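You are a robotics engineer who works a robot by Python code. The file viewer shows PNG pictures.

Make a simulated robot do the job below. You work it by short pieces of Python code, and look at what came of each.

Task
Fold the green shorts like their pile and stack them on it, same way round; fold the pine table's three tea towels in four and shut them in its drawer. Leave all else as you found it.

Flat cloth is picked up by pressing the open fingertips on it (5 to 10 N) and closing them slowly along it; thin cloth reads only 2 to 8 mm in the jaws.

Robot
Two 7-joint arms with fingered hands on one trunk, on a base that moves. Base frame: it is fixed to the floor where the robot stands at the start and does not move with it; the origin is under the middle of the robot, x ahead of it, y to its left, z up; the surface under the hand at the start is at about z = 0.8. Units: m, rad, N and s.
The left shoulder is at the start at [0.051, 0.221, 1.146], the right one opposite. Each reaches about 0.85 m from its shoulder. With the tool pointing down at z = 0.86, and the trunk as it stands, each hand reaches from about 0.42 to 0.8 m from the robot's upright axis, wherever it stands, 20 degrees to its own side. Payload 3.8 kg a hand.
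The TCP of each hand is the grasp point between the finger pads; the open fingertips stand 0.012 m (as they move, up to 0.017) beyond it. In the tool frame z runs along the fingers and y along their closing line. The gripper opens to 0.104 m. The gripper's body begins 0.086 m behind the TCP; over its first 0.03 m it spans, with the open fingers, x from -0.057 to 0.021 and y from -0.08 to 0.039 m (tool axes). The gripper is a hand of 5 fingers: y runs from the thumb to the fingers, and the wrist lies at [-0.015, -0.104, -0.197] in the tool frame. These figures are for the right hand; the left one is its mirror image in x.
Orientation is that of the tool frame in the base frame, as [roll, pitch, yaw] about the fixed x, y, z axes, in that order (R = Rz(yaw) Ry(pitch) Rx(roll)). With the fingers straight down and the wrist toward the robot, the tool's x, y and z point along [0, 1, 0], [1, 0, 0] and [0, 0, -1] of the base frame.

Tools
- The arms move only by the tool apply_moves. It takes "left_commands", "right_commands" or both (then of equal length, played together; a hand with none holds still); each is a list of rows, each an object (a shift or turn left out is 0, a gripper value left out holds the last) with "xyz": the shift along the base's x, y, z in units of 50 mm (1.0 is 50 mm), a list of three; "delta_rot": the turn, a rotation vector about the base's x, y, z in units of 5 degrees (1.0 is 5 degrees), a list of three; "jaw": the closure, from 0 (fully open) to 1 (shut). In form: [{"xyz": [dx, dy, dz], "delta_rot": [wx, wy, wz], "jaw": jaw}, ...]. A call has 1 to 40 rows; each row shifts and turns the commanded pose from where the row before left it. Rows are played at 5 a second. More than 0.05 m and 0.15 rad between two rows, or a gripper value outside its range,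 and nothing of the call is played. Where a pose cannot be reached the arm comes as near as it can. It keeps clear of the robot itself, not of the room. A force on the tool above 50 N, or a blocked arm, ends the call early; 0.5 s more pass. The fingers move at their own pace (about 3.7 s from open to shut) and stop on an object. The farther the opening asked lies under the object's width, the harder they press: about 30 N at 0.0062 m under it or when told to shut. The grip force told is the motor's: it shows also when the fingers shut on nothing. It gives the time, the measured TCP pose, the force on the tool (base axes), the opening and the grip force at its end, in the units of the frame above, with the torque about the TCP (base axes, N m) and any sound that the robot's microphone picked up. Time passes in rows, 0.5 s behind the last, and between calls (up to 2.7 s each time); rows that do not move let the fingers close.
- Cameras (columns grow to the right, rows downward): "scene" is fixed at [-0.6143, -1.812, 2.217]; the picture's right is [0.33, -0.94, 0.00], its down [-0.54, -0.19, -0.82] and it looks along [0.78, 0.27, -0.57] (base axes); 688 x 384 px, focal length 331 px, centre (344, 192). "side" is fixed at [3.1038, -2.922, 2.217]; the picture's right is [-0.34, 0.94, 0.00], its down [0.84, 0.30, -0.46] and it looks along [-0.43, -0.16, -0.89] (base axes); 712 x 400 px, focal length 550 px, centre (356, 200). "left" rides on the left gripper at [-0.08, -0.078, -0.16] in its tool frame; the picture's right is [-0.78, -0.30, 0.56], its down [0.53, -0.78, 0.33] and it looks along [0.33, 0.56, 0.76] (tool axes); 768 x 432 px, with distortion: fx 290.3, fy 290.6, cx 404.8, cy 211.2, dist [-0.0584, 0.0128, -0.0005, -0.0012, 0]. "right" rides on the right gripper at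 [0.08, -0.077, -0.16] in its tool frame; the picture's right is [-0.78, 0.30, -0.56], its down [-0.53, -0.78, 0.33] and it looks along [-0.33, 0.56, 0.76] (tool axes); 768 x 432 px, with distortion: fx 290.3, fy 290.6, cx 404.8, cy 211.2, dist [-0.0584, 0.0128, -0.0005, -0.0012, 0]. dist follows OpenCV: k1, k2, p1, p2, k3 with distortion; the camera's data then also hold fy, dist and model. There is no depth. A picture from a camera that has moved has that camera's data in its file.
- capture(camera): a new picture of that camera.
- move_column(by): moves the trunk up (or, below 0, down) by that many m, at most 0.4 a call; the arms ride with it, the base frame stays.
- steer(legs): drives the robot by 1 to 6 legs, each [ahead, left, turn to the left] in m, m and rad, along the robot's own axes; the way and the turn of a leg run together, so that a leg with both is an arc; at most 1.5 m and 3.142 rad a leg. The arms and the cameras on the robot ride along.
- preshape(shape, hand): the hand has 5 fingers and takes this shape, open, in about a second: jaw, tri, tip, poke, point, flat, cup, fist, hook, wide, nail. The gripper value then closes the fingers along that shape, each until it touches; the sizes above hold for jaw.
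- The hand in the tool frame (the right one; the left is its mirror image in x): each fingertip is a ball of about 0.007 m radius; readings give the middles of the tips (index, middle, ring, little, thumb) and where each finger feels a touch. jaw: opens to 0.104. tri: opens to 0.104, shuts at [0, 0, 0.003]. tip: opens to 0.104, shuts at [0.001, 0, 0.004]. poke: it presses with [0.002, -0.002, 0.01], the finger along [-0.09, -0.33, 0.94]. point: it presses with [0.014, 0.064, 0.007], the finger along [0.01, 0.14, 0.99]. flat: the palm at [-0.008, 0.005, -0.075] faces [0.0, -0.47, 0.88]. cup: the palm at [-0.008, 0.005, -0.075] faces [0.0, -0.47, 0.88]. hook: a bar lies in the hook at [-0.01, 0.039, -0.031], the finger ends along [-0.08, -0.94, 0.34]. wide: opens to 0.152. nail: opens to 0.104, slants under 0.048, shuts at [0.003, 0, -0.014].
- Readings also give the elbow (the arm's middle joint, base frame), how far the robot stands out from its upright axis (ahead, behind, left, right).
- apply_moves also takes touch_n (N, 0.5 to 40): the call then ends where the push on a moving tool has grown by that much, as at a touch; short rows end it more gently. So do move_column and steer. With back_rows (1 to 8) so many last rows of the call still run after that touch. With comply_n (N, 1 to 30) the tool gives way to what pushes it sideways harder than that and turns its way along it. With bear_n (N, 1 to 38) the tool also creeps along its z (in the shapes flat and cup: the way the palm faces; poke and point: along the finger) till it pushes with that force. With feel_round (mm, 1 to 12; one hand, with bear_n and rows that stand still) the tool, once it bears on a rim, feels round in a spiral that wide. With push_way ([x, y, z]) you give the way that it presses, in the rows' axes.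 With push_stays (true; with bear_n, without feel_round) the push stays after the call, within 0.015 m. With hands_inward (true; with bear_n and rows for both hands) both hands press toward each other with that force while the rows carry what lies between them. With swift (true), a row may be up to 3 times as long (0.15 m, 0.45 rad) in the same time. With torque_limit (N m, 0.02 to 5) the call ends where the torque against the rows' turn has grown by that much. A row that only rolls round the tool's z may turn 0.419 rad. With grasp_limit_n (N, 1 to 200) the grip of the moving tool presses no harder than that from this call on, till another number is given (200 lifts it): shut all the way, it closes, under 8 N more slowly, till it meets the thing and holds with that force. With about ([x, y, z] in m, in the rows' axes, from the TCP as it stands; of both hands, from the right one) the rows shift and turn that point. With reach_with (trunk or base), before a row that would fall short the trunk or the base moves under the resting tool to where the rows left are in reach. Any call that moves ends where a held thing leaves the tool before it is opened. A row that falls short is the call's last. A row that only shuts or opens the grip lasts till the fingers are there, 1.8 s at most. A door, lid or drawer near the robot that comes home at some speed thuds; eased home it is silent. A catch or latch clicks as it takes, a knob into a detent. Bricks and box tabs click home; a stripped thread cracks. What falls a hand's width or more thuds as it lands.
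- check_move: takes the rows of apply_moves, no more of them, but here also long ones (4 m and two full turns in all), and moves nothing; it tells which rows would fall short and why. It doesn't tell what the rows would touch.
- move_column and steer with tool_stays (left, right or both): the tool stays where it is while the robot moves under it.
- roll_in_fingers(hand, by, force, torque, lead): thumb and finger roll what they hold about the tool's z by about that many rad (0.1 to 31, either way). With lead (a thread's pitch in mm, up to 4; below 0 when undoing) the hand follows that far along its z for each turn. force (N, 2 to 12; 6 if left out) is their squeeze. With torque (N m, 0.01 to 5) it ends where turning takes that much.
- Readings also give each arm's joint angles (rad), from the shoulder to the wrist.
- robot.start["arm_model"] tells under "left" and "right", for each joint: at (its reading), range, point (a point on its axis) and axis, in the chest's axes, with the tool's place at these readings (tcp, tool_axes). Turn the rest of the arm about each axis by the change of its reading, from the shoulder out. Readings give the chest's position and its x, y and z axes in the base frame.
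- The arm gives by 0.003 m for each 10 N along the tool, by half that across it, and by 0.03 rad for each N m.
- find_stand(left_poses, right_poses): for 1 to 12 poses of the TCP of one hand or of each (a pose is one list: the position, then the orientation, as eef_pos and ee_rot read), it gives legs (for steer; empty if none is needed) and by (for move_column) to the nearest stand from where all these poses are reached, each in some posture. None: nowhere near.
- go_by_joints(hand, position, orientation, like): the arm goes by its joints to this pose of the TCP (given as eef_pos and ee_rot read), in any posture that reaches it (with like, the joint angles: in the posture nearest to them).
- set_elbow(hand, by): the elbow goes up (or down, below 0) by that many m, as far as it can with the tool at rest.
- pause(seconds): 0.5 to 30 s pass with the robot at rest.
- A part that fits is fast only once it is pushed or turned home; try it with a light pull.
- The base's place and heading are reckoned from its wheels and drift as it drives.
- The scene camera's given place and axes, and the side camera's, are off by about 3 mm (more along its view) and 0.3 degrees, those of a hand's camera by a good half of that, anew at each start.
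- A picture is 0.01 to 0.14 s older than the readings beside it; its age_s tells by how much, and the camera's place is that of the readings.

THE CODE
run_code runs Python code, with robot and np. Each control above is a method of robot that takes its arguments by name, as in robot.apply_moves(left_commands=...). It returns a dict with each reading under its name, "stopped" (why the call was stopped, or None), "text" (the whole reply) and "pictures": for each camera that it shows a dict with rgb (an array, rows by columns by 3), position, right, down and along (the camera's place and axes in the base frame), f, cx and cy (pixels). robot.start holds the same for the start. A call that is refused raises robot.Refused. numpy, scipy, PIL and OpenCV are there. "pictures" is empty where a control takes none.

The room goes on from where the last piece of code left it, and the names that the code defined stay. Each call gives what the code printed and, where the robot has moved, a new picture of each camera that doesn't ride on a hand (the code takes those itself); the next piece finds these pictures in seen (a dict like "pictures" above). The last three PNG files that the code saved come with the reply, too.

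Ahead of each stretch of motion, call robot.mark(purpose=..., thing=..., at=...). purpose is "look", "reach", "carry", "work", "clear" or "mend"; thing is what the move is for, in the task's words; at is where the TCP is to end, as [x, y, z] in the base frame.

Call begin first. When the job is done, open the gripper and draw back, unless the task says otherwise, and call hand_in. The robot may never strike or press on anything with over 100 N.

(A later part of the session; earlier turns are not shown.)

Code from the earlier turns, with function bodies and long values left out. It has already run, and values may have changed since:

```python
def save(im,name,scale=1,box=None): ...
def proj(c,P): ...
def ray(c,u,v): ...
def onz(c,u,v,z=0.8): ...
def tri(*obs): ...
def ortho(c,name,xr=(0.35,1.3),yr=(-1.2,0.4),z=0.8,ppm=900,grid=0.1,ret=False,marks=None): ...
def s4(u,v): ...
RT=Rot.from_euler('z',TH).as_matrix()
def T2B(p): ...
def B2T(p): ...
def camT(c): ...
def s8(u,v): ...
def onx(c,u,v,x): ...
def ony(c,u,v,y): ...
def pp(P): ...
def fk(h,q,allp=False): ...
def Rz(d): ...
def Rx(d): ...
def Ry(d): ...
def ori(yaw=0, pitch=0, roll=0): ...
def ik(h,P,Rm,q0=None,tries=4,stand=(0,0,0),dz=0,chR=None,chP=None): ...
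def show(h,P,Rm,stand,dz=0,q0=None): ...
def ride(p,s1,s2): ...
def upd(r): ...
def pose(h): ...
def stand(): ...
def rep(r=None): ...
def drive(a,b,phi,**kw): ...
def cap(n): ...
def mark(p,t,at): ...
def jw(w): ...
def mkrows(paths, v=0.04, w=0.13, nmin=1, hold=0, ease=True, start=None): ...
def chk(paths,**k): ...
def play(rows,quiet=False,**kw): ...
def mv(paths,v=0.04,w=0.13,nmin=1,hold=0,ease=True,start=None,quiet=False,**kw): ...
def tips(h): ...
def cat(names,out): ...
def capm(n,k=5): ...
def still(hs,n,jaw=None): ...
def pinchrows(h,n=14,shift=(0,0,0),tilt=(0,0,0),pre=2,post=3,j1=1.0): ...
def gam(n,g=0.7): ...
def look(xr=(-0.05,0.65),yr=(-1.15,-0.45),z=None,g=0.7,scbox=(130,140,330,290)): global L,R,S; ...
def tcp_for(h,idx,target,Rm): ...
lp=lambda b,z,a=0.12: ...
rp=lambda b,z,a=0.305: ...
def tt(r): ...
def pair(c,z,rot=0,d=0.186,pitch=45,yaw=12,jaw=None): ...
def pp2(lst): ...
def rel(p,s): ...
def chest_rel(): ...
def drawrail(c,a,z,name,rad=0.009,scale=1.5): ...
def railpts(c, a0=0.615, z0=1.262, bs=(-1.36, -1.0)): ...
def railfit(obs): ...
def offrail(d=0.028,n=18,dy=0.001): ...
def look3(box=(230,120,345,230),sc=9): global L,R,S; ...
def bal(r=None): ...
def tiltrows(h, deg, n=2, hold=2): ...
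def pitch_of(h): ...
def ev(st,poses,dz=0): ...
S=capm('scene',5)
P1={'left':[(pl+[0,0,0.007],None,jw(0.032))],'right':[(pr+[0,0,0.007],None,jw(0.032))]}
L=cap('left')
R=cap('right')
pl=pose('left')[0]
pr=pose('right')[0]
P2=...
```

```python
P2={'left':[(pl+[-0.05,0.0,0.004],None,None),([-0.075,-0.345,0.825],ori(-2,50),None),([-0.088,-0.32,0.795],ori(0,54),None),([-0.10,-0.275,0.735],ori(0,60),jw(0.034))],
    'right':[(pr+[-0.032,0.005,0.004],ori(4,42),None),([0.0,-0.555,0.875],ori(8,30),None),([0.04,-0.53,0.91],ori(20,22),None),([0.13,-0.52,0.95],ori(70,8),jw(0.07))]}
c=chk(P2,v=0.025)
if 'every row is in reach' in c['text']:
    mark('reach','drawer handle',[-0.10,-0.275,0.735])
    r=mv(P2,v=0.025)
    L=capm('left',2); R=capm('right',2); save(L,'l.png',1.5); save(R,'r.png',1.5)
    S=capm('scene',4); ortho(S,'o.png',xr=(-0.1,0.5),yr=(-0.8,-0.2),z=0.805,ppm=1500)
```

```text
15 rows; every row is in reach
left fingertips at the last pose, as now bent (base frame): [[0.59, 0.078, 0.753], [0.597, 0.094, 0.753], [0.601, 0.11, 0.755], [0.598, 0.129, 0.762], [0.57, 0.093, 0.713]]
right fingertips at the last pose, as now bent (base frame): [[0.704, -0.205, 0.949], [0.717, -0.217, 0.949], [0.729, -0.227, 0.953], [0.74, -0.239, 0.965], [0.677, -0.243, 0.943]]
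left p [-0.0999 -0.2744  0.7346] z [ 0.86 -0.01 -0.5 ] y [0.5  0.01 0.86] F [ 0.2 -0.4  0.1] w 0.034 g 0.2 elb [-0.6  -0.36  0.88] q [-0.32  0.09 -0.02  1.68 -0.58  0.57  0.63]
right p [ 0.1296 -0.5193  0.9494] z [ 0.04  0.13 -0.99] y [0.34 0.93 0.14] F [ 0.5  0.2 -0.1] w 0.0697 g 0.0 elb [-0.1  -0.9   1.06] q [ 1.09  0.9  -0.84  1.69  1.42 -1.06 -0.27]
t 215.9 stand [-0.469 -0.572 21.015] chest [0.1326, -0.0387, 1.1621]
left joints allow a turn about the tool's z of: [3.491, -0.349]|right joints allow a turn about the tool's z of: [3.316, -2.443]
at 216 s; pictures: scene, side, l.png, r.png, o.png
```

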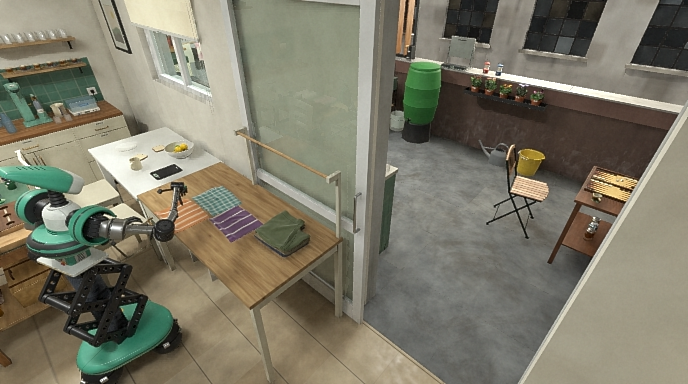

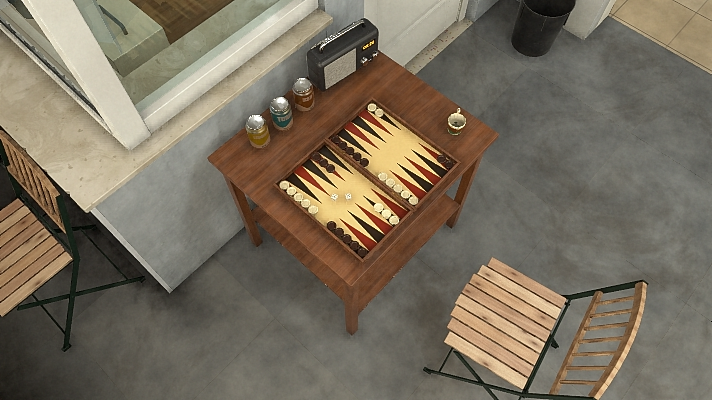

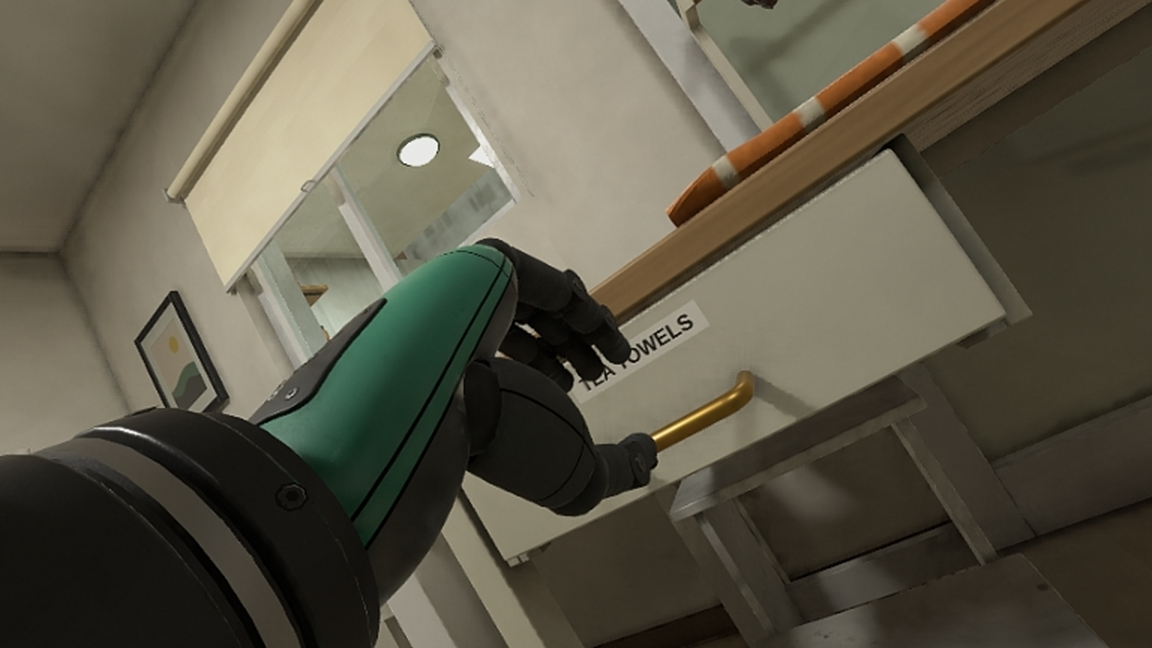

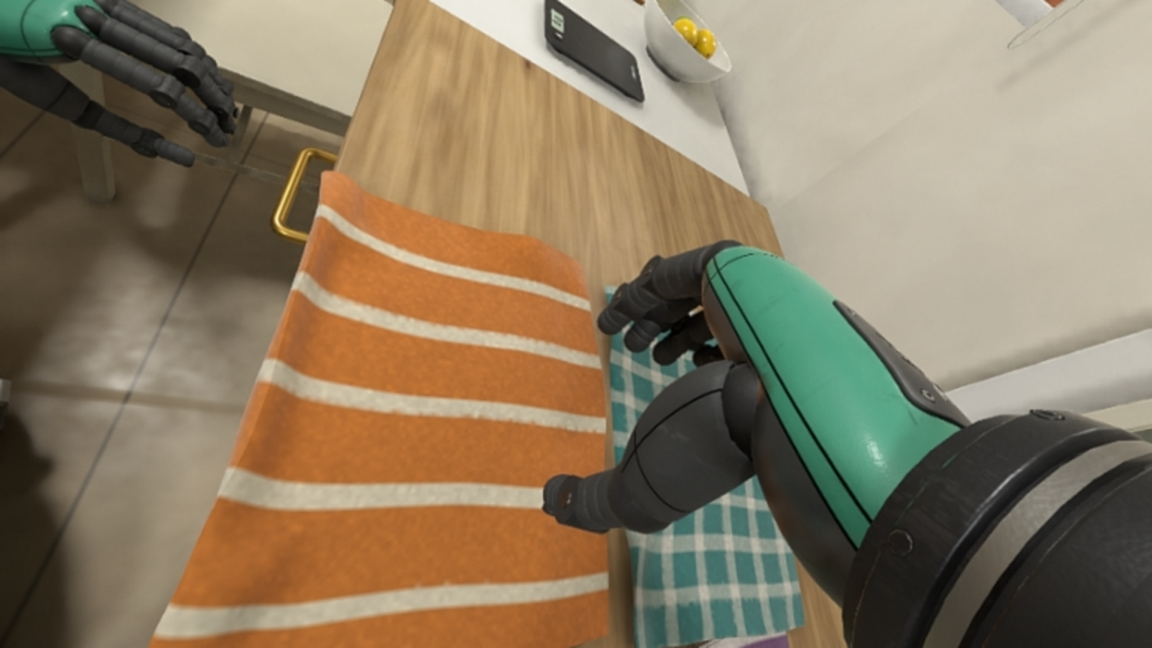

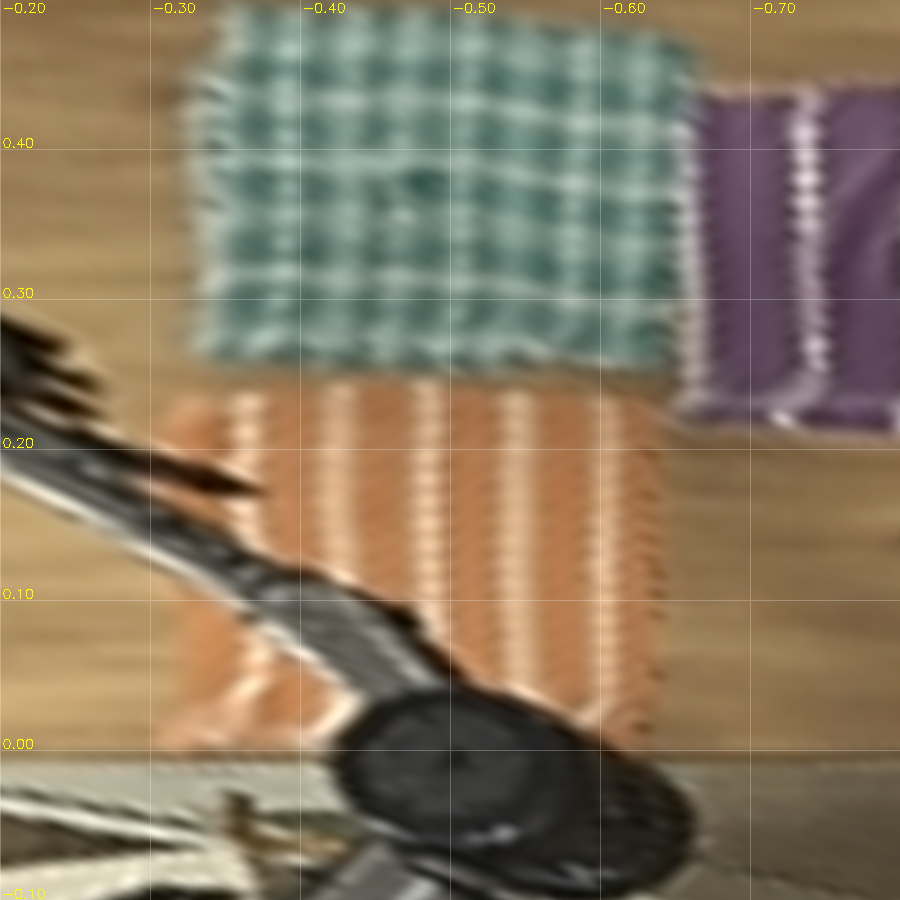

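```python
print('corner',tri((L,742/1.5,397/1.5),(R,279/1.5,226/1.5)))
for uv in [(700,419),(660,440),(730,403)]:
    print(uv, onx(L,uv[0]/1.5,uv[1]/1.5,-0.042))
for uv in [(280,218),(292,188),(305,157)]:
    print(uv, onz(R,uv[0]/1.5,uv[1]/1.5,0.701))
for uv in [(890,148),(1006,316),(505,560)]:
    print('front',uv, onx(L,uv[0]/1.5,uv[1]/1.5,-0.009))
ortho(R,'o.png',xr=(-0.1,0.5),yr=(-0.75,-0.15),z=0.807,ppm=1500)
```

```text
corner (array([-0.0337, -0.3063,  0.6965]), [0.004014219095116338, 0.004014219095116264])
(700, 419) [-0.042  -0.2849  0.6961]
(660, 440) [-0.042  -0.2581  0.6962]
(730, 403) [-0.042  -0.3039  0.6962]
(280, 218) [-0.0352 -0.2957  0.701 ]
(292, 188) [-0.0359 -0.2577  0.701 ]
(305, 157) [-0.0365 -0.214   0.701 ]
front (890, 148) [-0.009  -0.4435  0.7654]
front (1006, 316) [-0.009  -0.443   0.6606]
front (505, 560) [-0.009  -0.0787  0.6609]
at 216 s; pictures: o.png
```

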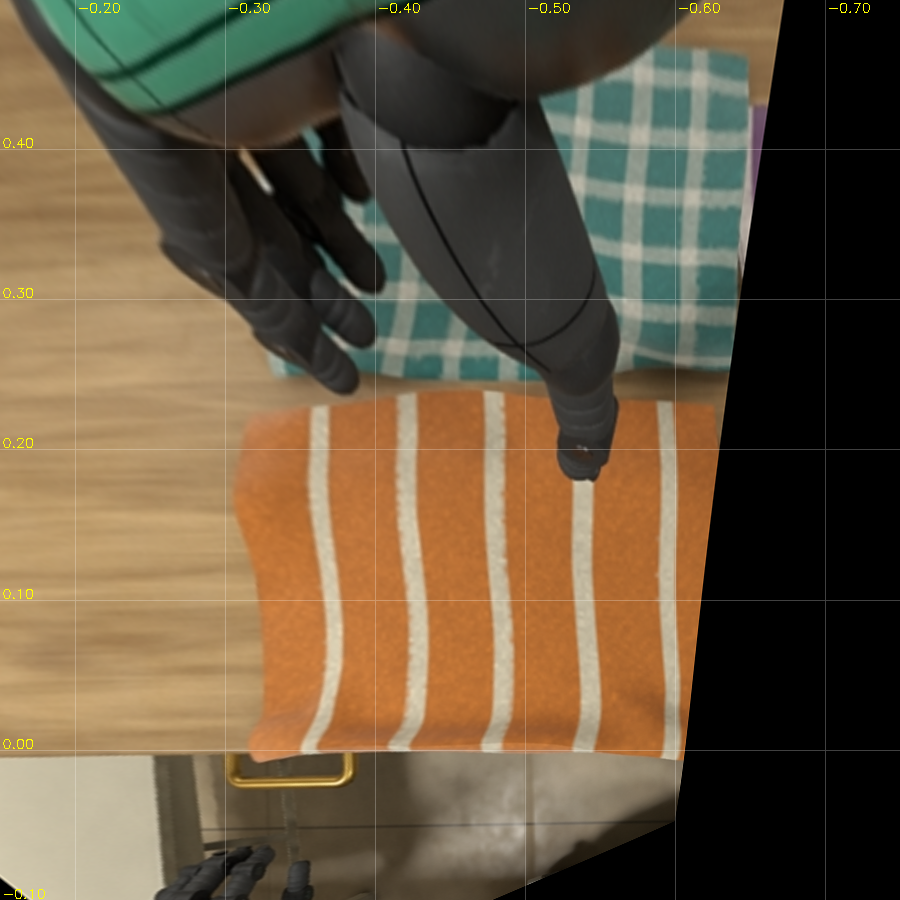

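```python
mark('reach','drawer handle',[-0.036,-0.272,0.694])
r=mv({'left':[([-0.06,-0.273,0.708],ori(0,60),None),([-0.036,-0.272,0.694],ori(0,60),None)]},v=0.02)
L=cap('left'); save(L,'l0.png',1.5)
F=np.array(r['left_force']); print(F, r['stopped'])
if r['stopped'] is None and np.linalg.norm(F)<4:
    r=play({'left_commands':[{'jaw':1.0}]},grasp_limit_n=40)
    print(r.get('left_touch'), r['left_gripper_width'], r['left_grasp_force'])
L=cap('left'); R=cap('right'); save(L,'l.png',1.5); save(R,'r.png',3,(0,0,384,216))
```

```text
left p [-0.0363 -0.2724  0.6946] z [ 0.87  0.   -0.5 ] y [ 0.5  -0.    0.87] F [-0.1 -0.3  0.2] w 0.034 g 0.0 elb [-0.53 -0.34  0.86] q [-0.06  0.08 -0.09  1.34 -0.44  0.62  0.45]
right p [ 0.1294 -0.5198  0.9499] z [ 0.05  0.13 -0.99] y [0.34 0.93 0.14] F [ 0.2  0.3 -0.3] w 0.0697 g 0.1 elb [-0.1  -0.9   1.06] q [ 1.09  0.9  -0.84  1.69  1.42 -1.06 -0.26]
t 217.4 stand [-0.469 -0.572 21.015] chest [0.1326, -0.0388, 1.1622]
left joints allow a turn about the tool's z of: [4.538, -0.349]
[-0.2 -0.2  0.2] None
left p [-0.0356 -0.2716  0.6935] z [ 0.87  0.   -0.5 ] y [ 0.5  -0.01  0.87] F [2.1 1.  0.1] w 0.0075 g 29.6 elb [-0.53 -0.34  0.87] q [-0.06  0.08 -0.09  1.34 -0.44  0.62  0.45]
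right p [ 0.1298 -0.5195  0.9494] z [ 0.05  0.13 -0.99] y [0.34 0.93 0.14] F [ 0.2  0.4 -0.5] w 0.0697 g 0.0 elb [-0.1  -0.9   1.06] q [ 1.09  0.9  -0.84  1.69  1.42 -1.06 -0.27]
t 219.5 stand [-0.469 -0.572 21.015] chest [0.1329, -0.0387, 1.1621]
left joints allow a turn about the tool's z of: [4.538, -0.349]
[[-0.0085, 0.0078, 0.0038], [0.0112, 0.0081, 0.0032], [0.0274, 0.0081, 0.0003], None, [0.0, -0.0036, 0.0022]] 0.0075 29.6
at 219 s; pictures: scene, side, l0.png, l.png, r.png
```

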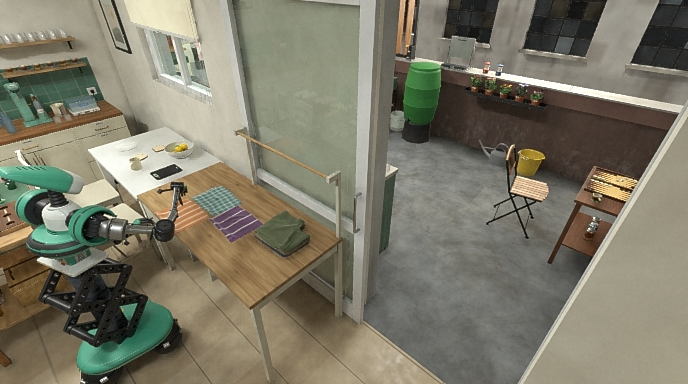

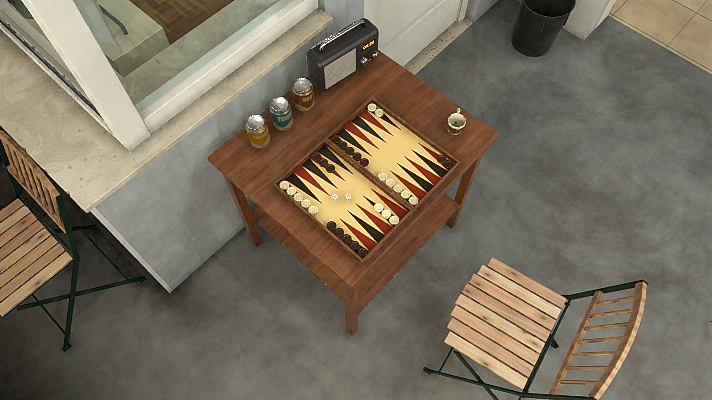

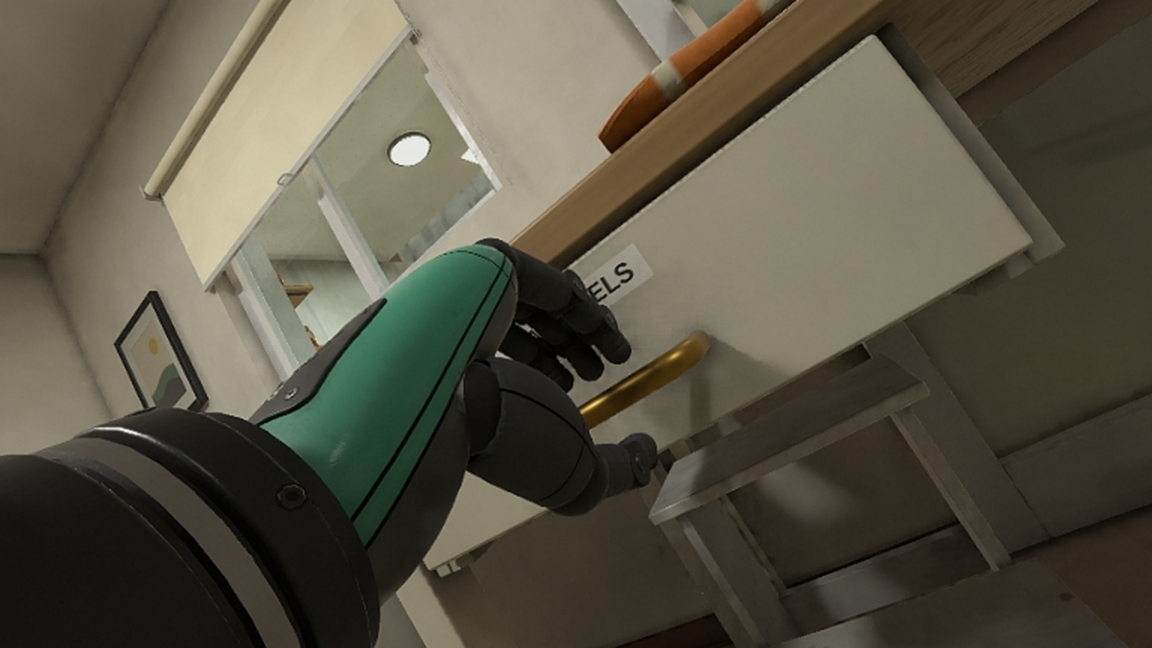

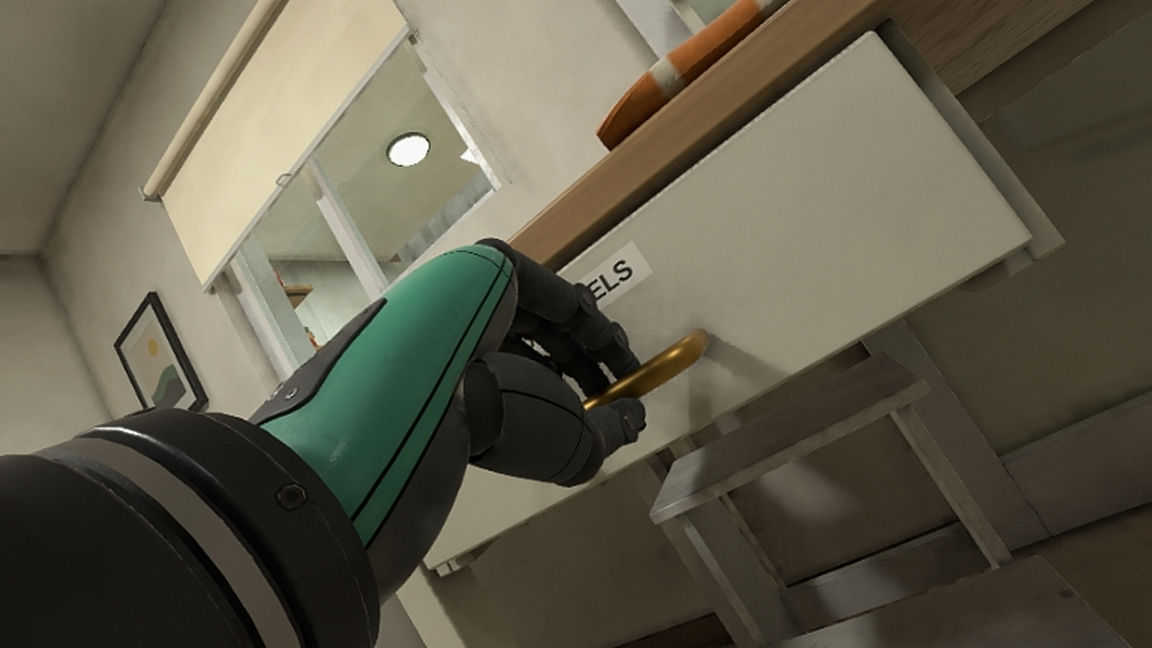

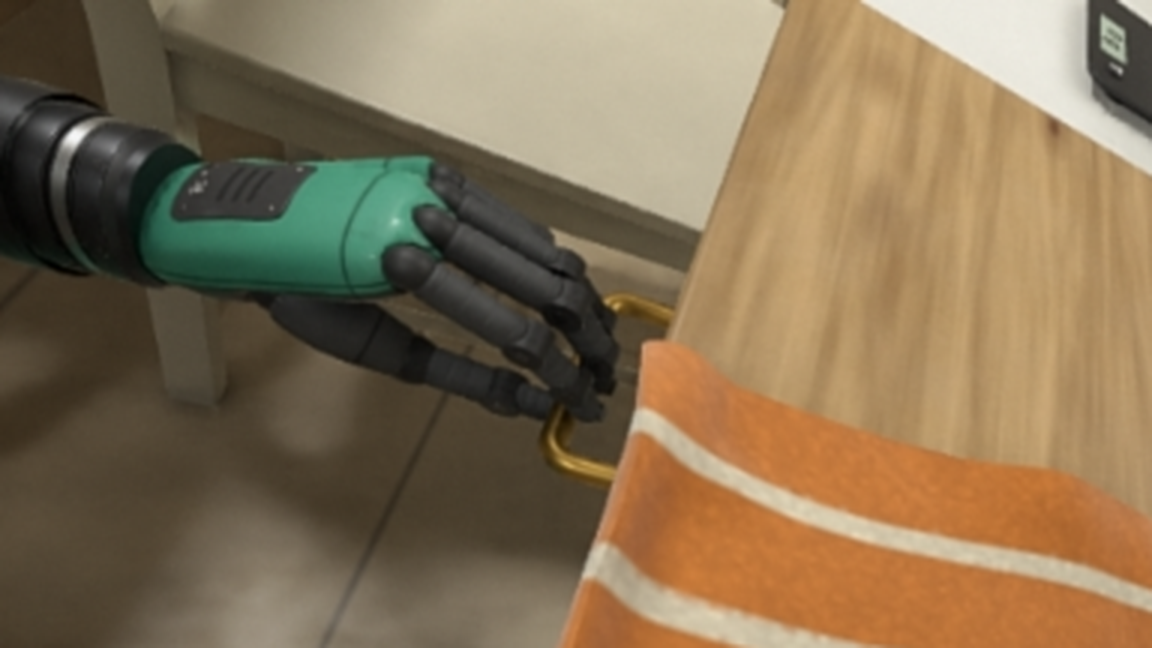

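```python
p0=pose('left')[0].copy()
c=chk({'left':[(p0+[-0.31,0,0],None,None)]},v=0.02)
mark('work','drawer',list(p0+[-0.17,0,0]))
d=RT@np.array([-1.,0,0]) if np.allclose(T2B([1,0,0])-T2B([0,0,0]),RT@np.array([1.,0,0])) else T2B([-1,0,0])-T2B([0,0,0])
steps=[0.003,0.005,0.008,0.012,0.016]+[0.018]*6+[0.012,0.006]
print(sum(steps), d)
rows=[{'xyz':list(d*s/0.05)} for s in steps]
r=play({'left_commands':rows},comply_n=6)
print(r['stopped'], r['text'][-400:])
L=cap('left'); R=cap('right'); save(L,'l.png',1.5); save(R,'r.png',1.5)
```

```text
17 rows; every row is in reach
left fingertips at the last pose, as now bent (base frame): [[0.359, 0.176, 0.703], [0.367, 0.195, 0.703], [0.37, 0.211, 0.706], [0.366, 0.23, 0.709], [0.351, 0.189, 0.686]]
0.16999999999999998 [-0.9188  0.3947  0.    ]
left p [-0.2014 -0.2735  0.6944] z [ 0.87  0.   -0.5 ] y [ 0.5  -0.01  0.87] F [ 9.3 -1.3 -0.1] w 0.0065 g 30.3 elb [-0.66 -0.36  0.91] q [-0.52  0.17  0.02  1.62 -0.36  0.81  0.43]
right p [ 0.1302 -0.52    0.9487] z [ 0.04  0.13 -0.99] y [0.34 0.93 0.14] F [ 0.2  0.2 -0.2] w 0.0697 g 0.0 elb [-0.1  -0.9   1.06] q [ 1.09  0.9  -0.84  1.69  1.42 -1.06 -0.27]
t 222.6 stand [-0.469 -0.572 21.015] chest [0.1334, -0.0391, 1.162]
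left joints allow a turn about the tool's z of: [3.142, -0.698]
None .843, 1.691, 1.419, -1.058, -0.267]
right_elbow: [0.3301, -0.482, 1.058]
left joints allow a turn about the tool's z of: [3.142, -0.698]
trunk travel left (down, up): [-0.234, 0.222]
robot x, y, heading: [0.1217, -0.0377, -0.039]
stands out: [0.65, 0.38, 0.34, 0.52]
chest position: [0.1334, -0.0391, 1.162]
chest axes: [[0.9907, -0.0371, -0.131], [0.0374, 0.9993, 0.0004], [0.1309, -0.0053, 0.9914]]
at 223 s; pictures: scene, side, l.png, r.png
```

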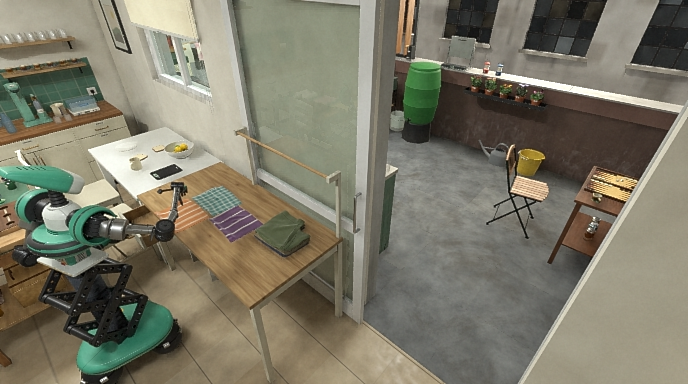

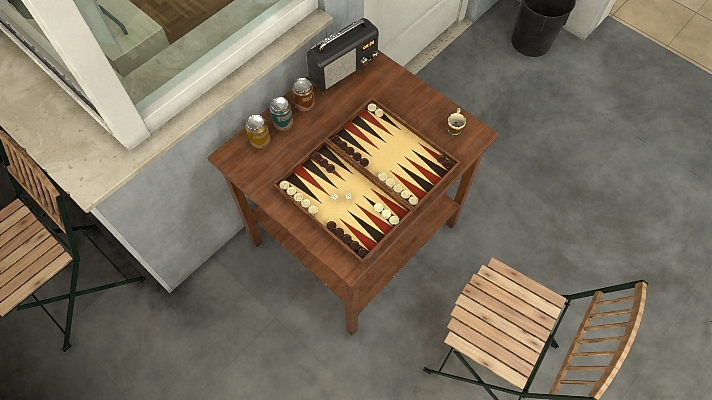

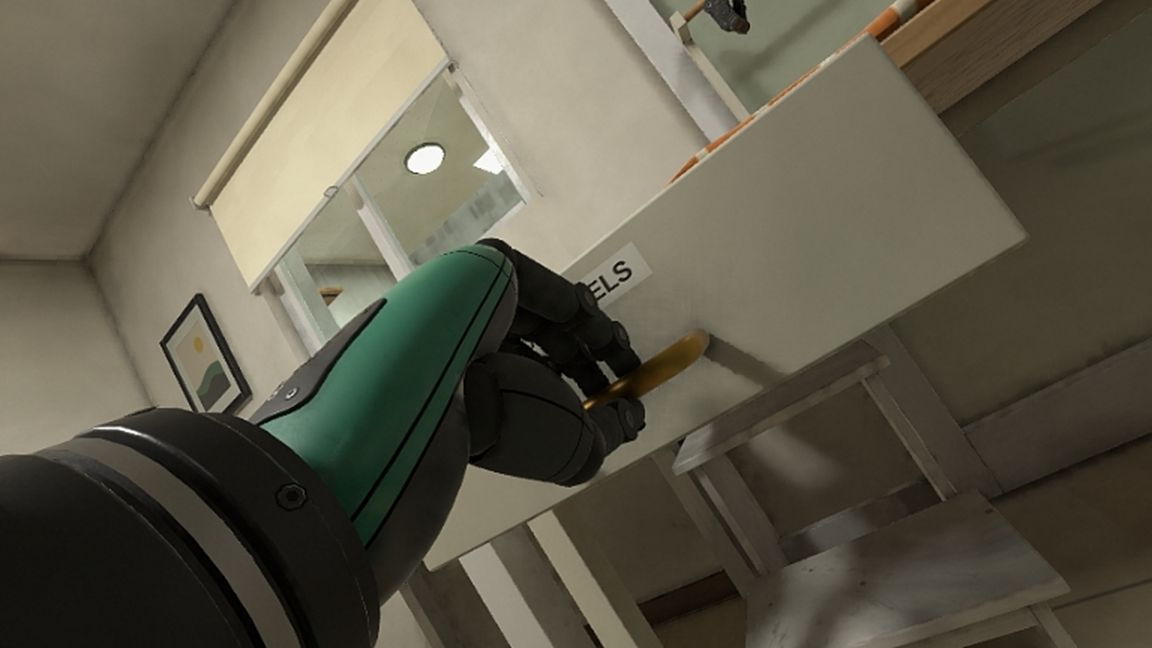

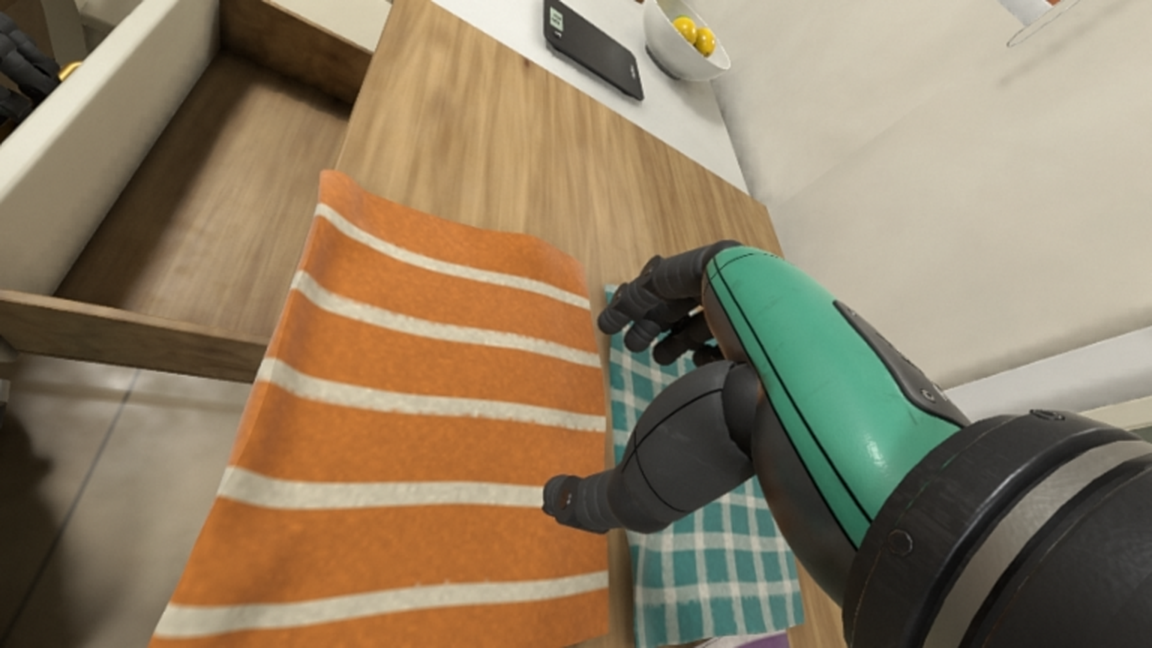

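```python
mark('work','drawer',[-0.336,-0.273,0.694])
steps=[0.015]*9
rows=[{'xyz':list(d*s/0.05)} for s in steps]
r=play({'left_commands':rows},comply_n=6,touch_n=9)
print(r['stopped'])
L=cap('left'); R=cap('right'); S=cap('scene'); save(L,'l.png',1.5); save(R,'r.png',1.5); save(S,'s.png',5,(0,140,260,340))
```

```text
left p [-0.336  -0.2736  0.6947] z [ 0.87  0.   -0.49] y [ 0.49 -0.01  0.87] F [ 9.2 -2.1  0.2] w 0.0065 g 30.3 elb [-0.72 -0.37  0.96] q [-0.81  0.2   0.13  1.63 -0.29  1.09  0.39]
right p [ 0.1301 -0.5203  0.9488] z [ 0.05  0.13 -0.99] y [0.34 0.93 0.14] F [ 0.3  0.2 -0.3] w 0.0697 g 0.0 elb [-0.1  -0.9   1.06] q [ 1.09  0.9  -0.84  1.69  1.42 -1.06 -0.27]
t 228.6 stand [-0.469 -0.573 21.015] chest [0.1331, -0.0393, 1.162]
left joints allow a turn about the tool's z of: [2.967, -1.396]
None
at 229 s; pictures: scene, side, l.png, r.png, s.png
```

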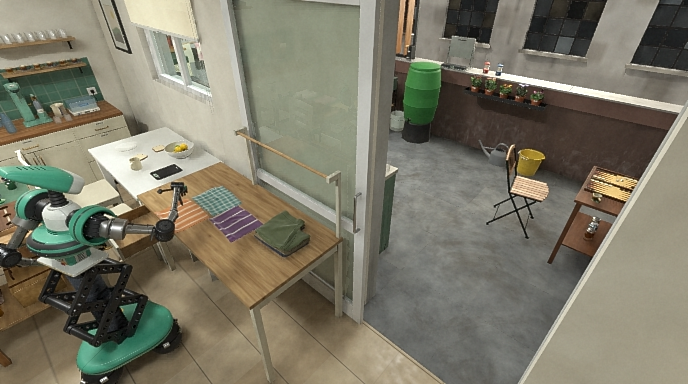

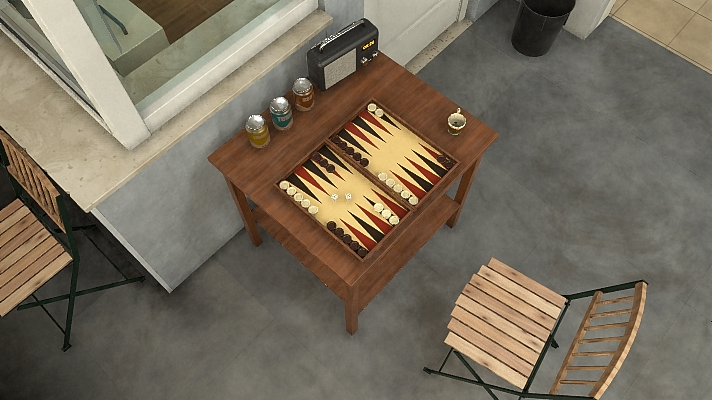

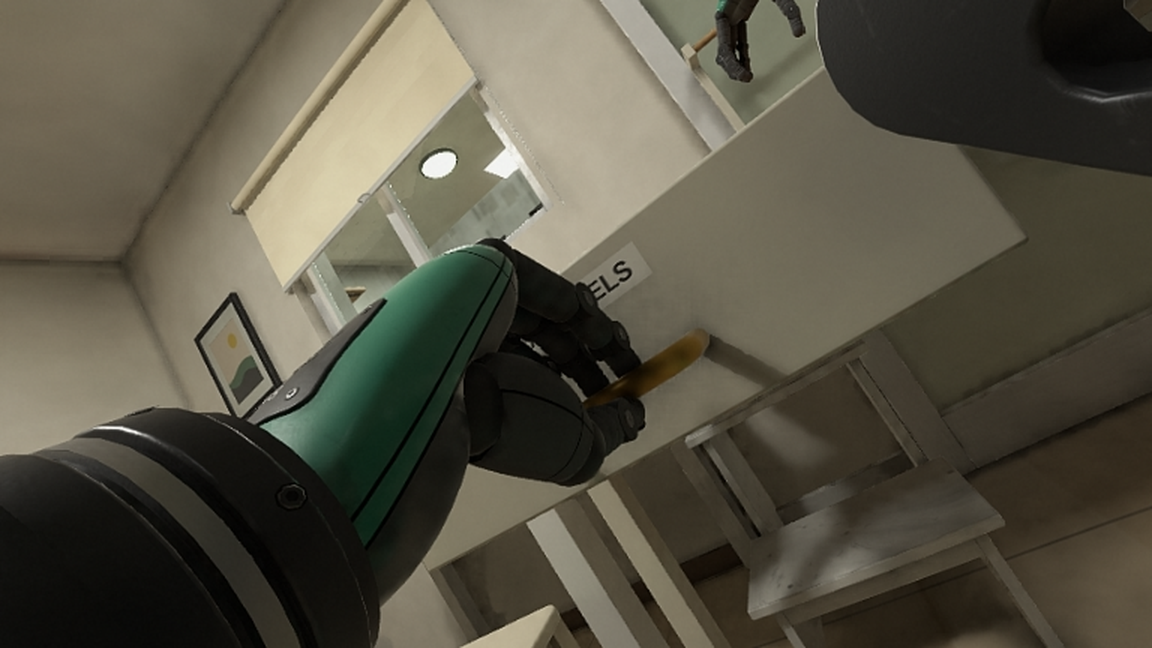

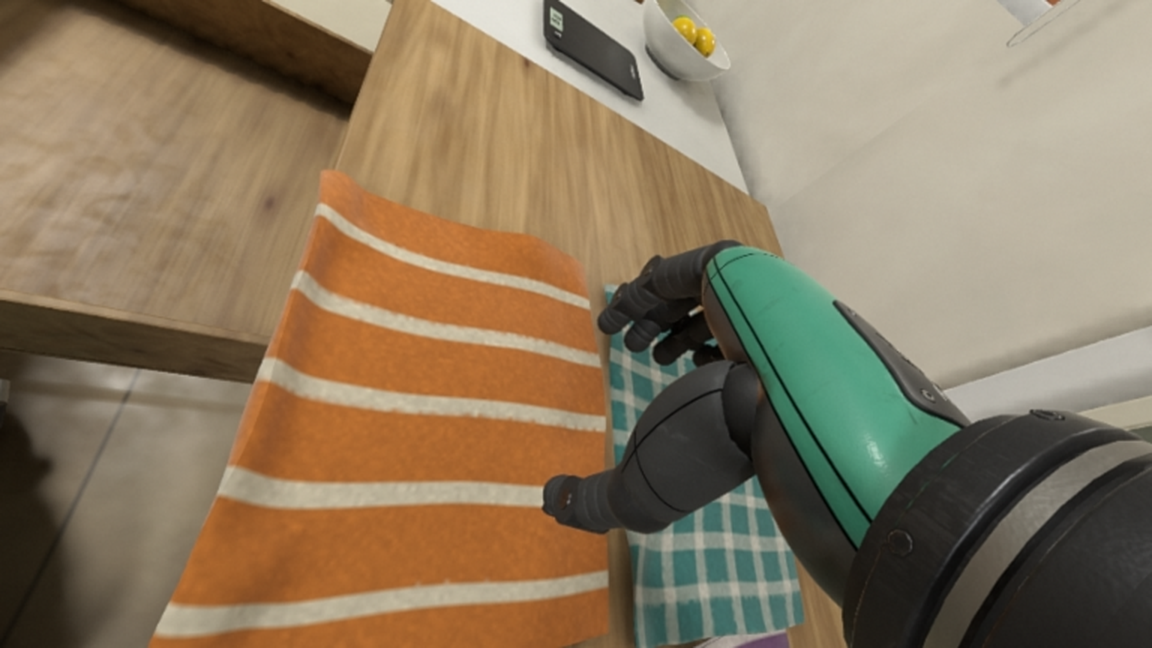

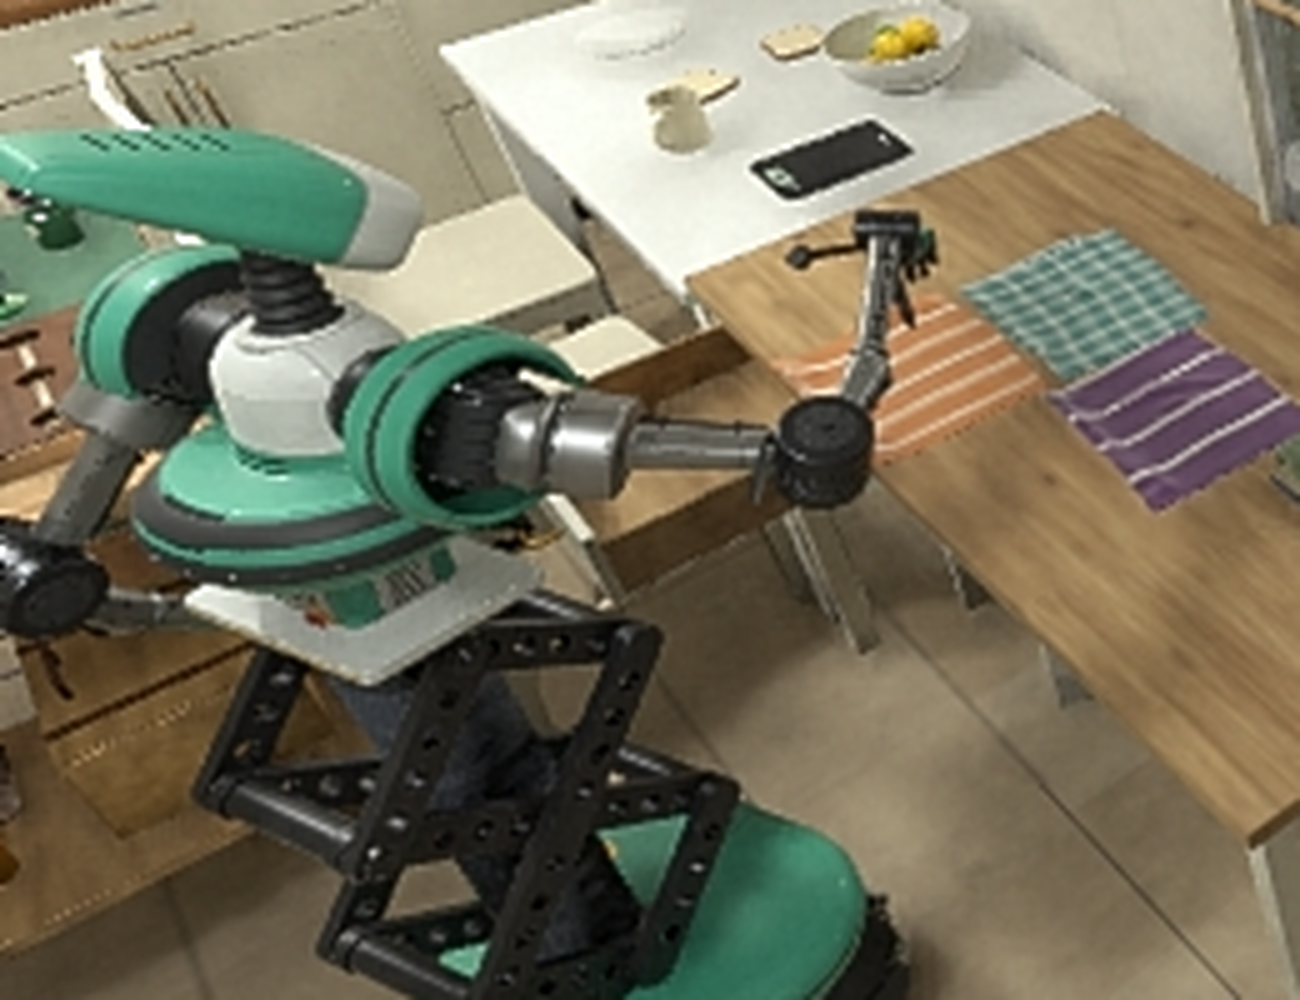

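```python
am=robot.start['arm_model']
for h in ['left','right']:
    js=am[h]['joints'] if isinstance(am[h],dict) and 'joints' in am[h] else am[h]
    try: print(h,[j['range'] for j in js])
    except Exception as e: print(h, type(js), list(js.keys()) if isinstance(js,dict) else e)
# drawer geometry from the right camera
def onb(c,u,v,b): return ony(c,u/1.5,v/1.5,b)
print('right wall outer top',onb(R,130,322,-0.438),'outer bottom',onb(R,130,366,-0.438))
for z in [0.735,0.745,0.755]:
    print(z,'R wall top in/out',onz(R,130/1.5,312/1.5,z),onz(R,130/1.5,322/1.5,z),'L wall top out/in',onz(R,330/1.5,30/1.5,z),onz(R,328/1.5,34/1.5,z))
for z in [0.665,0.675,0.685]:
    print(z,'floor/left wall',onz(R,300/1.5,82/1.5,z),onz(R,200/1.5,42/1.5,z), 'R wall bottom',onz(R,130/1.5,366/1.5,z))
st=(-0.469,-0.572,21)
for tilt in [-35,-25,-15,0,15,25,35]:
    # tilt>0: fingers point to the right (lay moving left)
    ps=[]
    bs=[(-0.39,0.81),(-0.20,0.70)] if tilt>=0 else []
    bs+= [(-0.13,0.81),(-0.32,0.70)] if tilt<=0 else []
    for b,z in bs:
        ps+=[(f'L{b}','left',[-0.24,b,z],Rx(-tilt)@ori(-85)),(f'R{b}','right',[-0.10,b,z],Rx(-tilt)@ori(85))]
    print(tilt,(Rx(-tilt)@ori(-85))[:,2].round(2),end=' '); ev(st,ps)
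save(R,'r.png',3,(0,0,384,290))
```

```text
left <class 'dict'> ['at', 'range', 'point', 'axis', 'slides', 'tcp', 'tool_axes']
right <class 'dict'> ['at', 'range', 'point', 'axis', 'slides', 'tcp', 'tool_axes']
right wall outer top [-0.0797 -0.438   0.7415] outer bottom [-0.091  -0.438   0.6587]
0.735 R wall top in/out [-0.084  -0.4285  0.735 ] [-0.0816 -0.4353  0.735 ] L wall top out/in [-0.0579 -0.0497  0.735 ] [-0.0578 -0.0583  0.735 ]
0.745 R wall top in/out [-0.0811 -0.4329  0.745 ] [-0.0787 -0.4395  0.745 ] L wall top out/in [-0.0557 -0.0645  0.745 ] [-0.0556 -0.0729  0.745 ]
0.755 R wall top in/out [-0.0782 -0.4373  0.755 ] [-0.0759 -0.4436  0.755 ] L wall top out/in [-0.0535 -0.0794  0.755 ] [-0.0534 -0.0876  0.755 ]
0.665 floor/left wall [-0.0752 -0.0691  0.665 ] [-0.1681 -0.076   0.665 ] R wall bottom [-0.0894 -0.4401  0.665 ]
0.675 floor/left wall [-0.0729 -0.0811  0.675 ] [-0.1637 -0.0878  0.675 ] R wall bottom [-0.0868 -0.4435  0.675 ]
0.685 floor/left wall [-0.0707 -0.0931  0.685 ] [-0.1593 -0.0996  0.685 ] R wall bottom [-0.0843 -0.4469  0.685 ]
-35 [ 0.    0.57 -0.82] (-0.469, -0.572, 21) 0 []
-25 [ 0.    0.42 -0.91] (-0.469, -0.572, 21) 0 []
-15 [ 0.    0.26 -0.97] (-0.469, -0.572, 21) 0 []
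0 [ 0.  0. -1.] (-0.469, -0.572, 21) 0 []
15 [ 0.   -0.26 -0.97] (-0.469, -0.572, 21) 0 [('R-0.2', 'r', np.float64(0.004), np.float64(0.61))]
25 [ 0.   -0.42 -0.91] (-0.469, -0.572, 21) 0 [('R-0.2', 'r', np.float64(0.02), np.float64(0.64))]
35 [ 0.   -0.57 -0.82] (-0.469, -0.572, 21) 0 [('R-0.2', 'r', np.float64(0.037), np.float64(0.67))]
at 229 s; pictures: r.png
```

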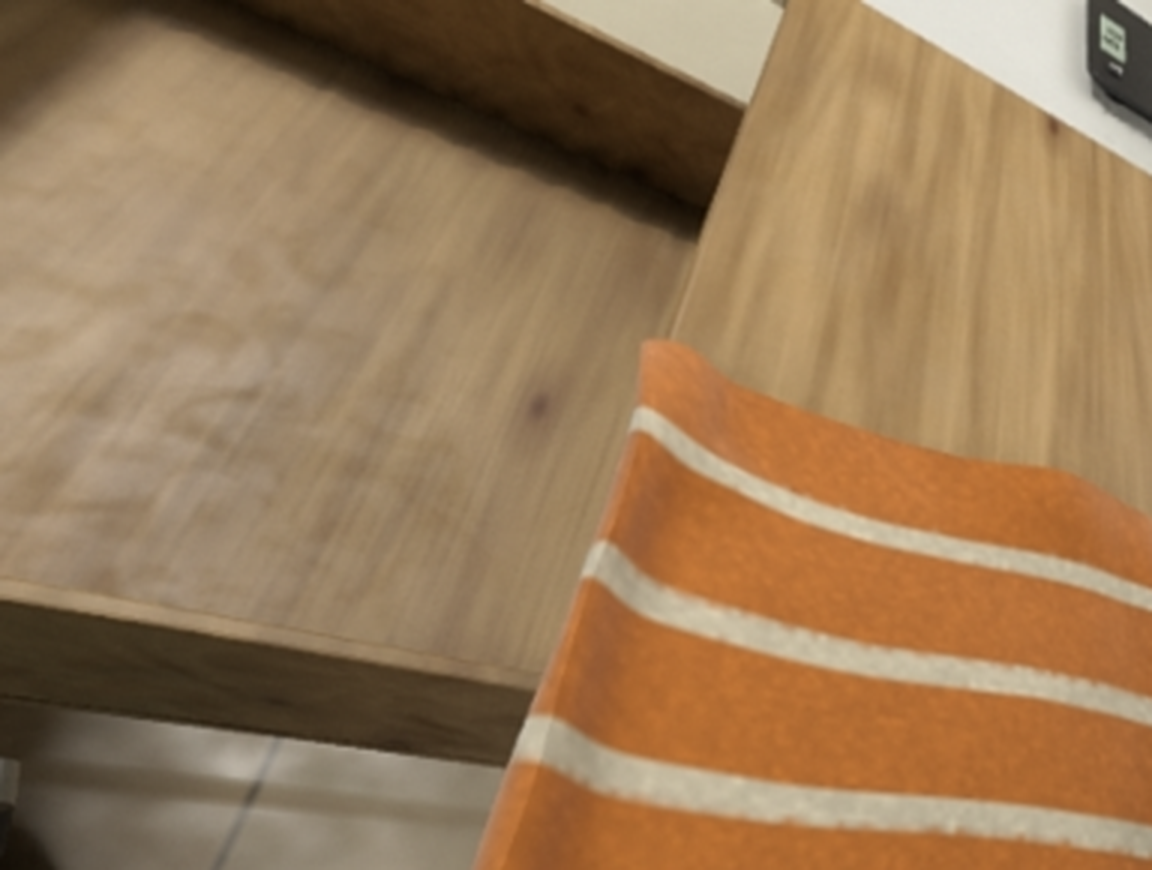

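```python
print(am['left']['range'])
pr=pose('right')[0]; Rr=pose('right')[1]
PLs=[([-0.36,-0.273,0.712],ori(0,60),None),([-0.352,-0.262,0.795],ori(-8,57),None),([-0.27,-0.27,0.825],ori(-30,42),None),
     ([-0.12,-0.35,0.86],ori(-58,22),jw(0.058)),([0.038,-0.475,0.855],ori(-85,0),None)]
PRs=[(pr,Rr,None),(pr,Rr,None),(pr,Rr,None),([0.15,-0.50,0.915],ori(77,4),jw(0.058)),([0.178,-0.472,0.858],ori(85,0.5),None)]
for p,Rm,j in PLs: show('left',p,Rm,st)
c=chk({'left':PLs,'right':PRs},v=0.04)
```

```text
[[-1.15192, 2.96706], [-0.40143, 2.56563], [-2.56563, 2.56563], [0.03491, 2.51327], [-2.86234, 2.86234], [-2.00713, 2.00713], [-3.00197, 3.00197]]
l [-0.36 -0.27  0.71] err 0.000 0.00 q [-0.92  0.47 -0.04  1.71  0.1   1.07  0.14] elb [-0.75 -0.3   1.  ] wr [-0.58 -0.26  0.72]
l [-0.35 -0.26  0.8 ] err 0.000 0.00 q [-0.75 -0.35  0.71  2.06  2.08 -1.4  -1.96] elb [-0.66 -0.5   0.96] wr [-0.57 -0.22  0.81]
l [-0.27 -0.27  0.82] err 0.000 0.00 q [-0.36 -0.29  0.72  2.24  1.51 -1.65 -1.47] elb [-0.59 -0.45  0.89] wr [-0.44 -0.15  0.9 ]
l [-0.12 -0.35  0.86] err 0.000 0.00 q [ 0.17  0.19 -0.    2.05  1.18 -1.6  -0.99] elb [-0.49 -0.28  0.87] wr [-0.2 -0.2  1. ]
l [ 0.04 -0.48  0.86] err 0.000 0.00 q [ 0.97 -0.11 -0.57  1.11  0.98 -1.64 -1.15] elb [-0.27 -0.31  0.98] wr [ 0.04 -0.37  1.05]
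18 rows; left hand would fall short: row 15, 16, 17, 18 (row 15: joint 1, 2 at its end (1 is at the shoulder); short by 0.007 m and 0.017 rad; another posture of the arm reaches the last pose; with reach_with the robot looks for a place from which the rows are in reach)
left fingertips at the last pose, as now bent (base frame): [[0.611, -0.156, 0.851], [0.629, -0.162, 0.85], [0.645, -0.167, 0.855], [0.66, -0.168, 0.867], [0.624, -0.138, 0.853]]
right fingertips at the last pose, as now bent (base frame): [[0.77, -0.161, 0.855], [0.785, -0.169, 0.855], [0.8, -0.177, 0.859], [0.814, -0.182, 0.872], [0.735, -0.239, 0.856]]
at 229 s; pictures: scene, side
```

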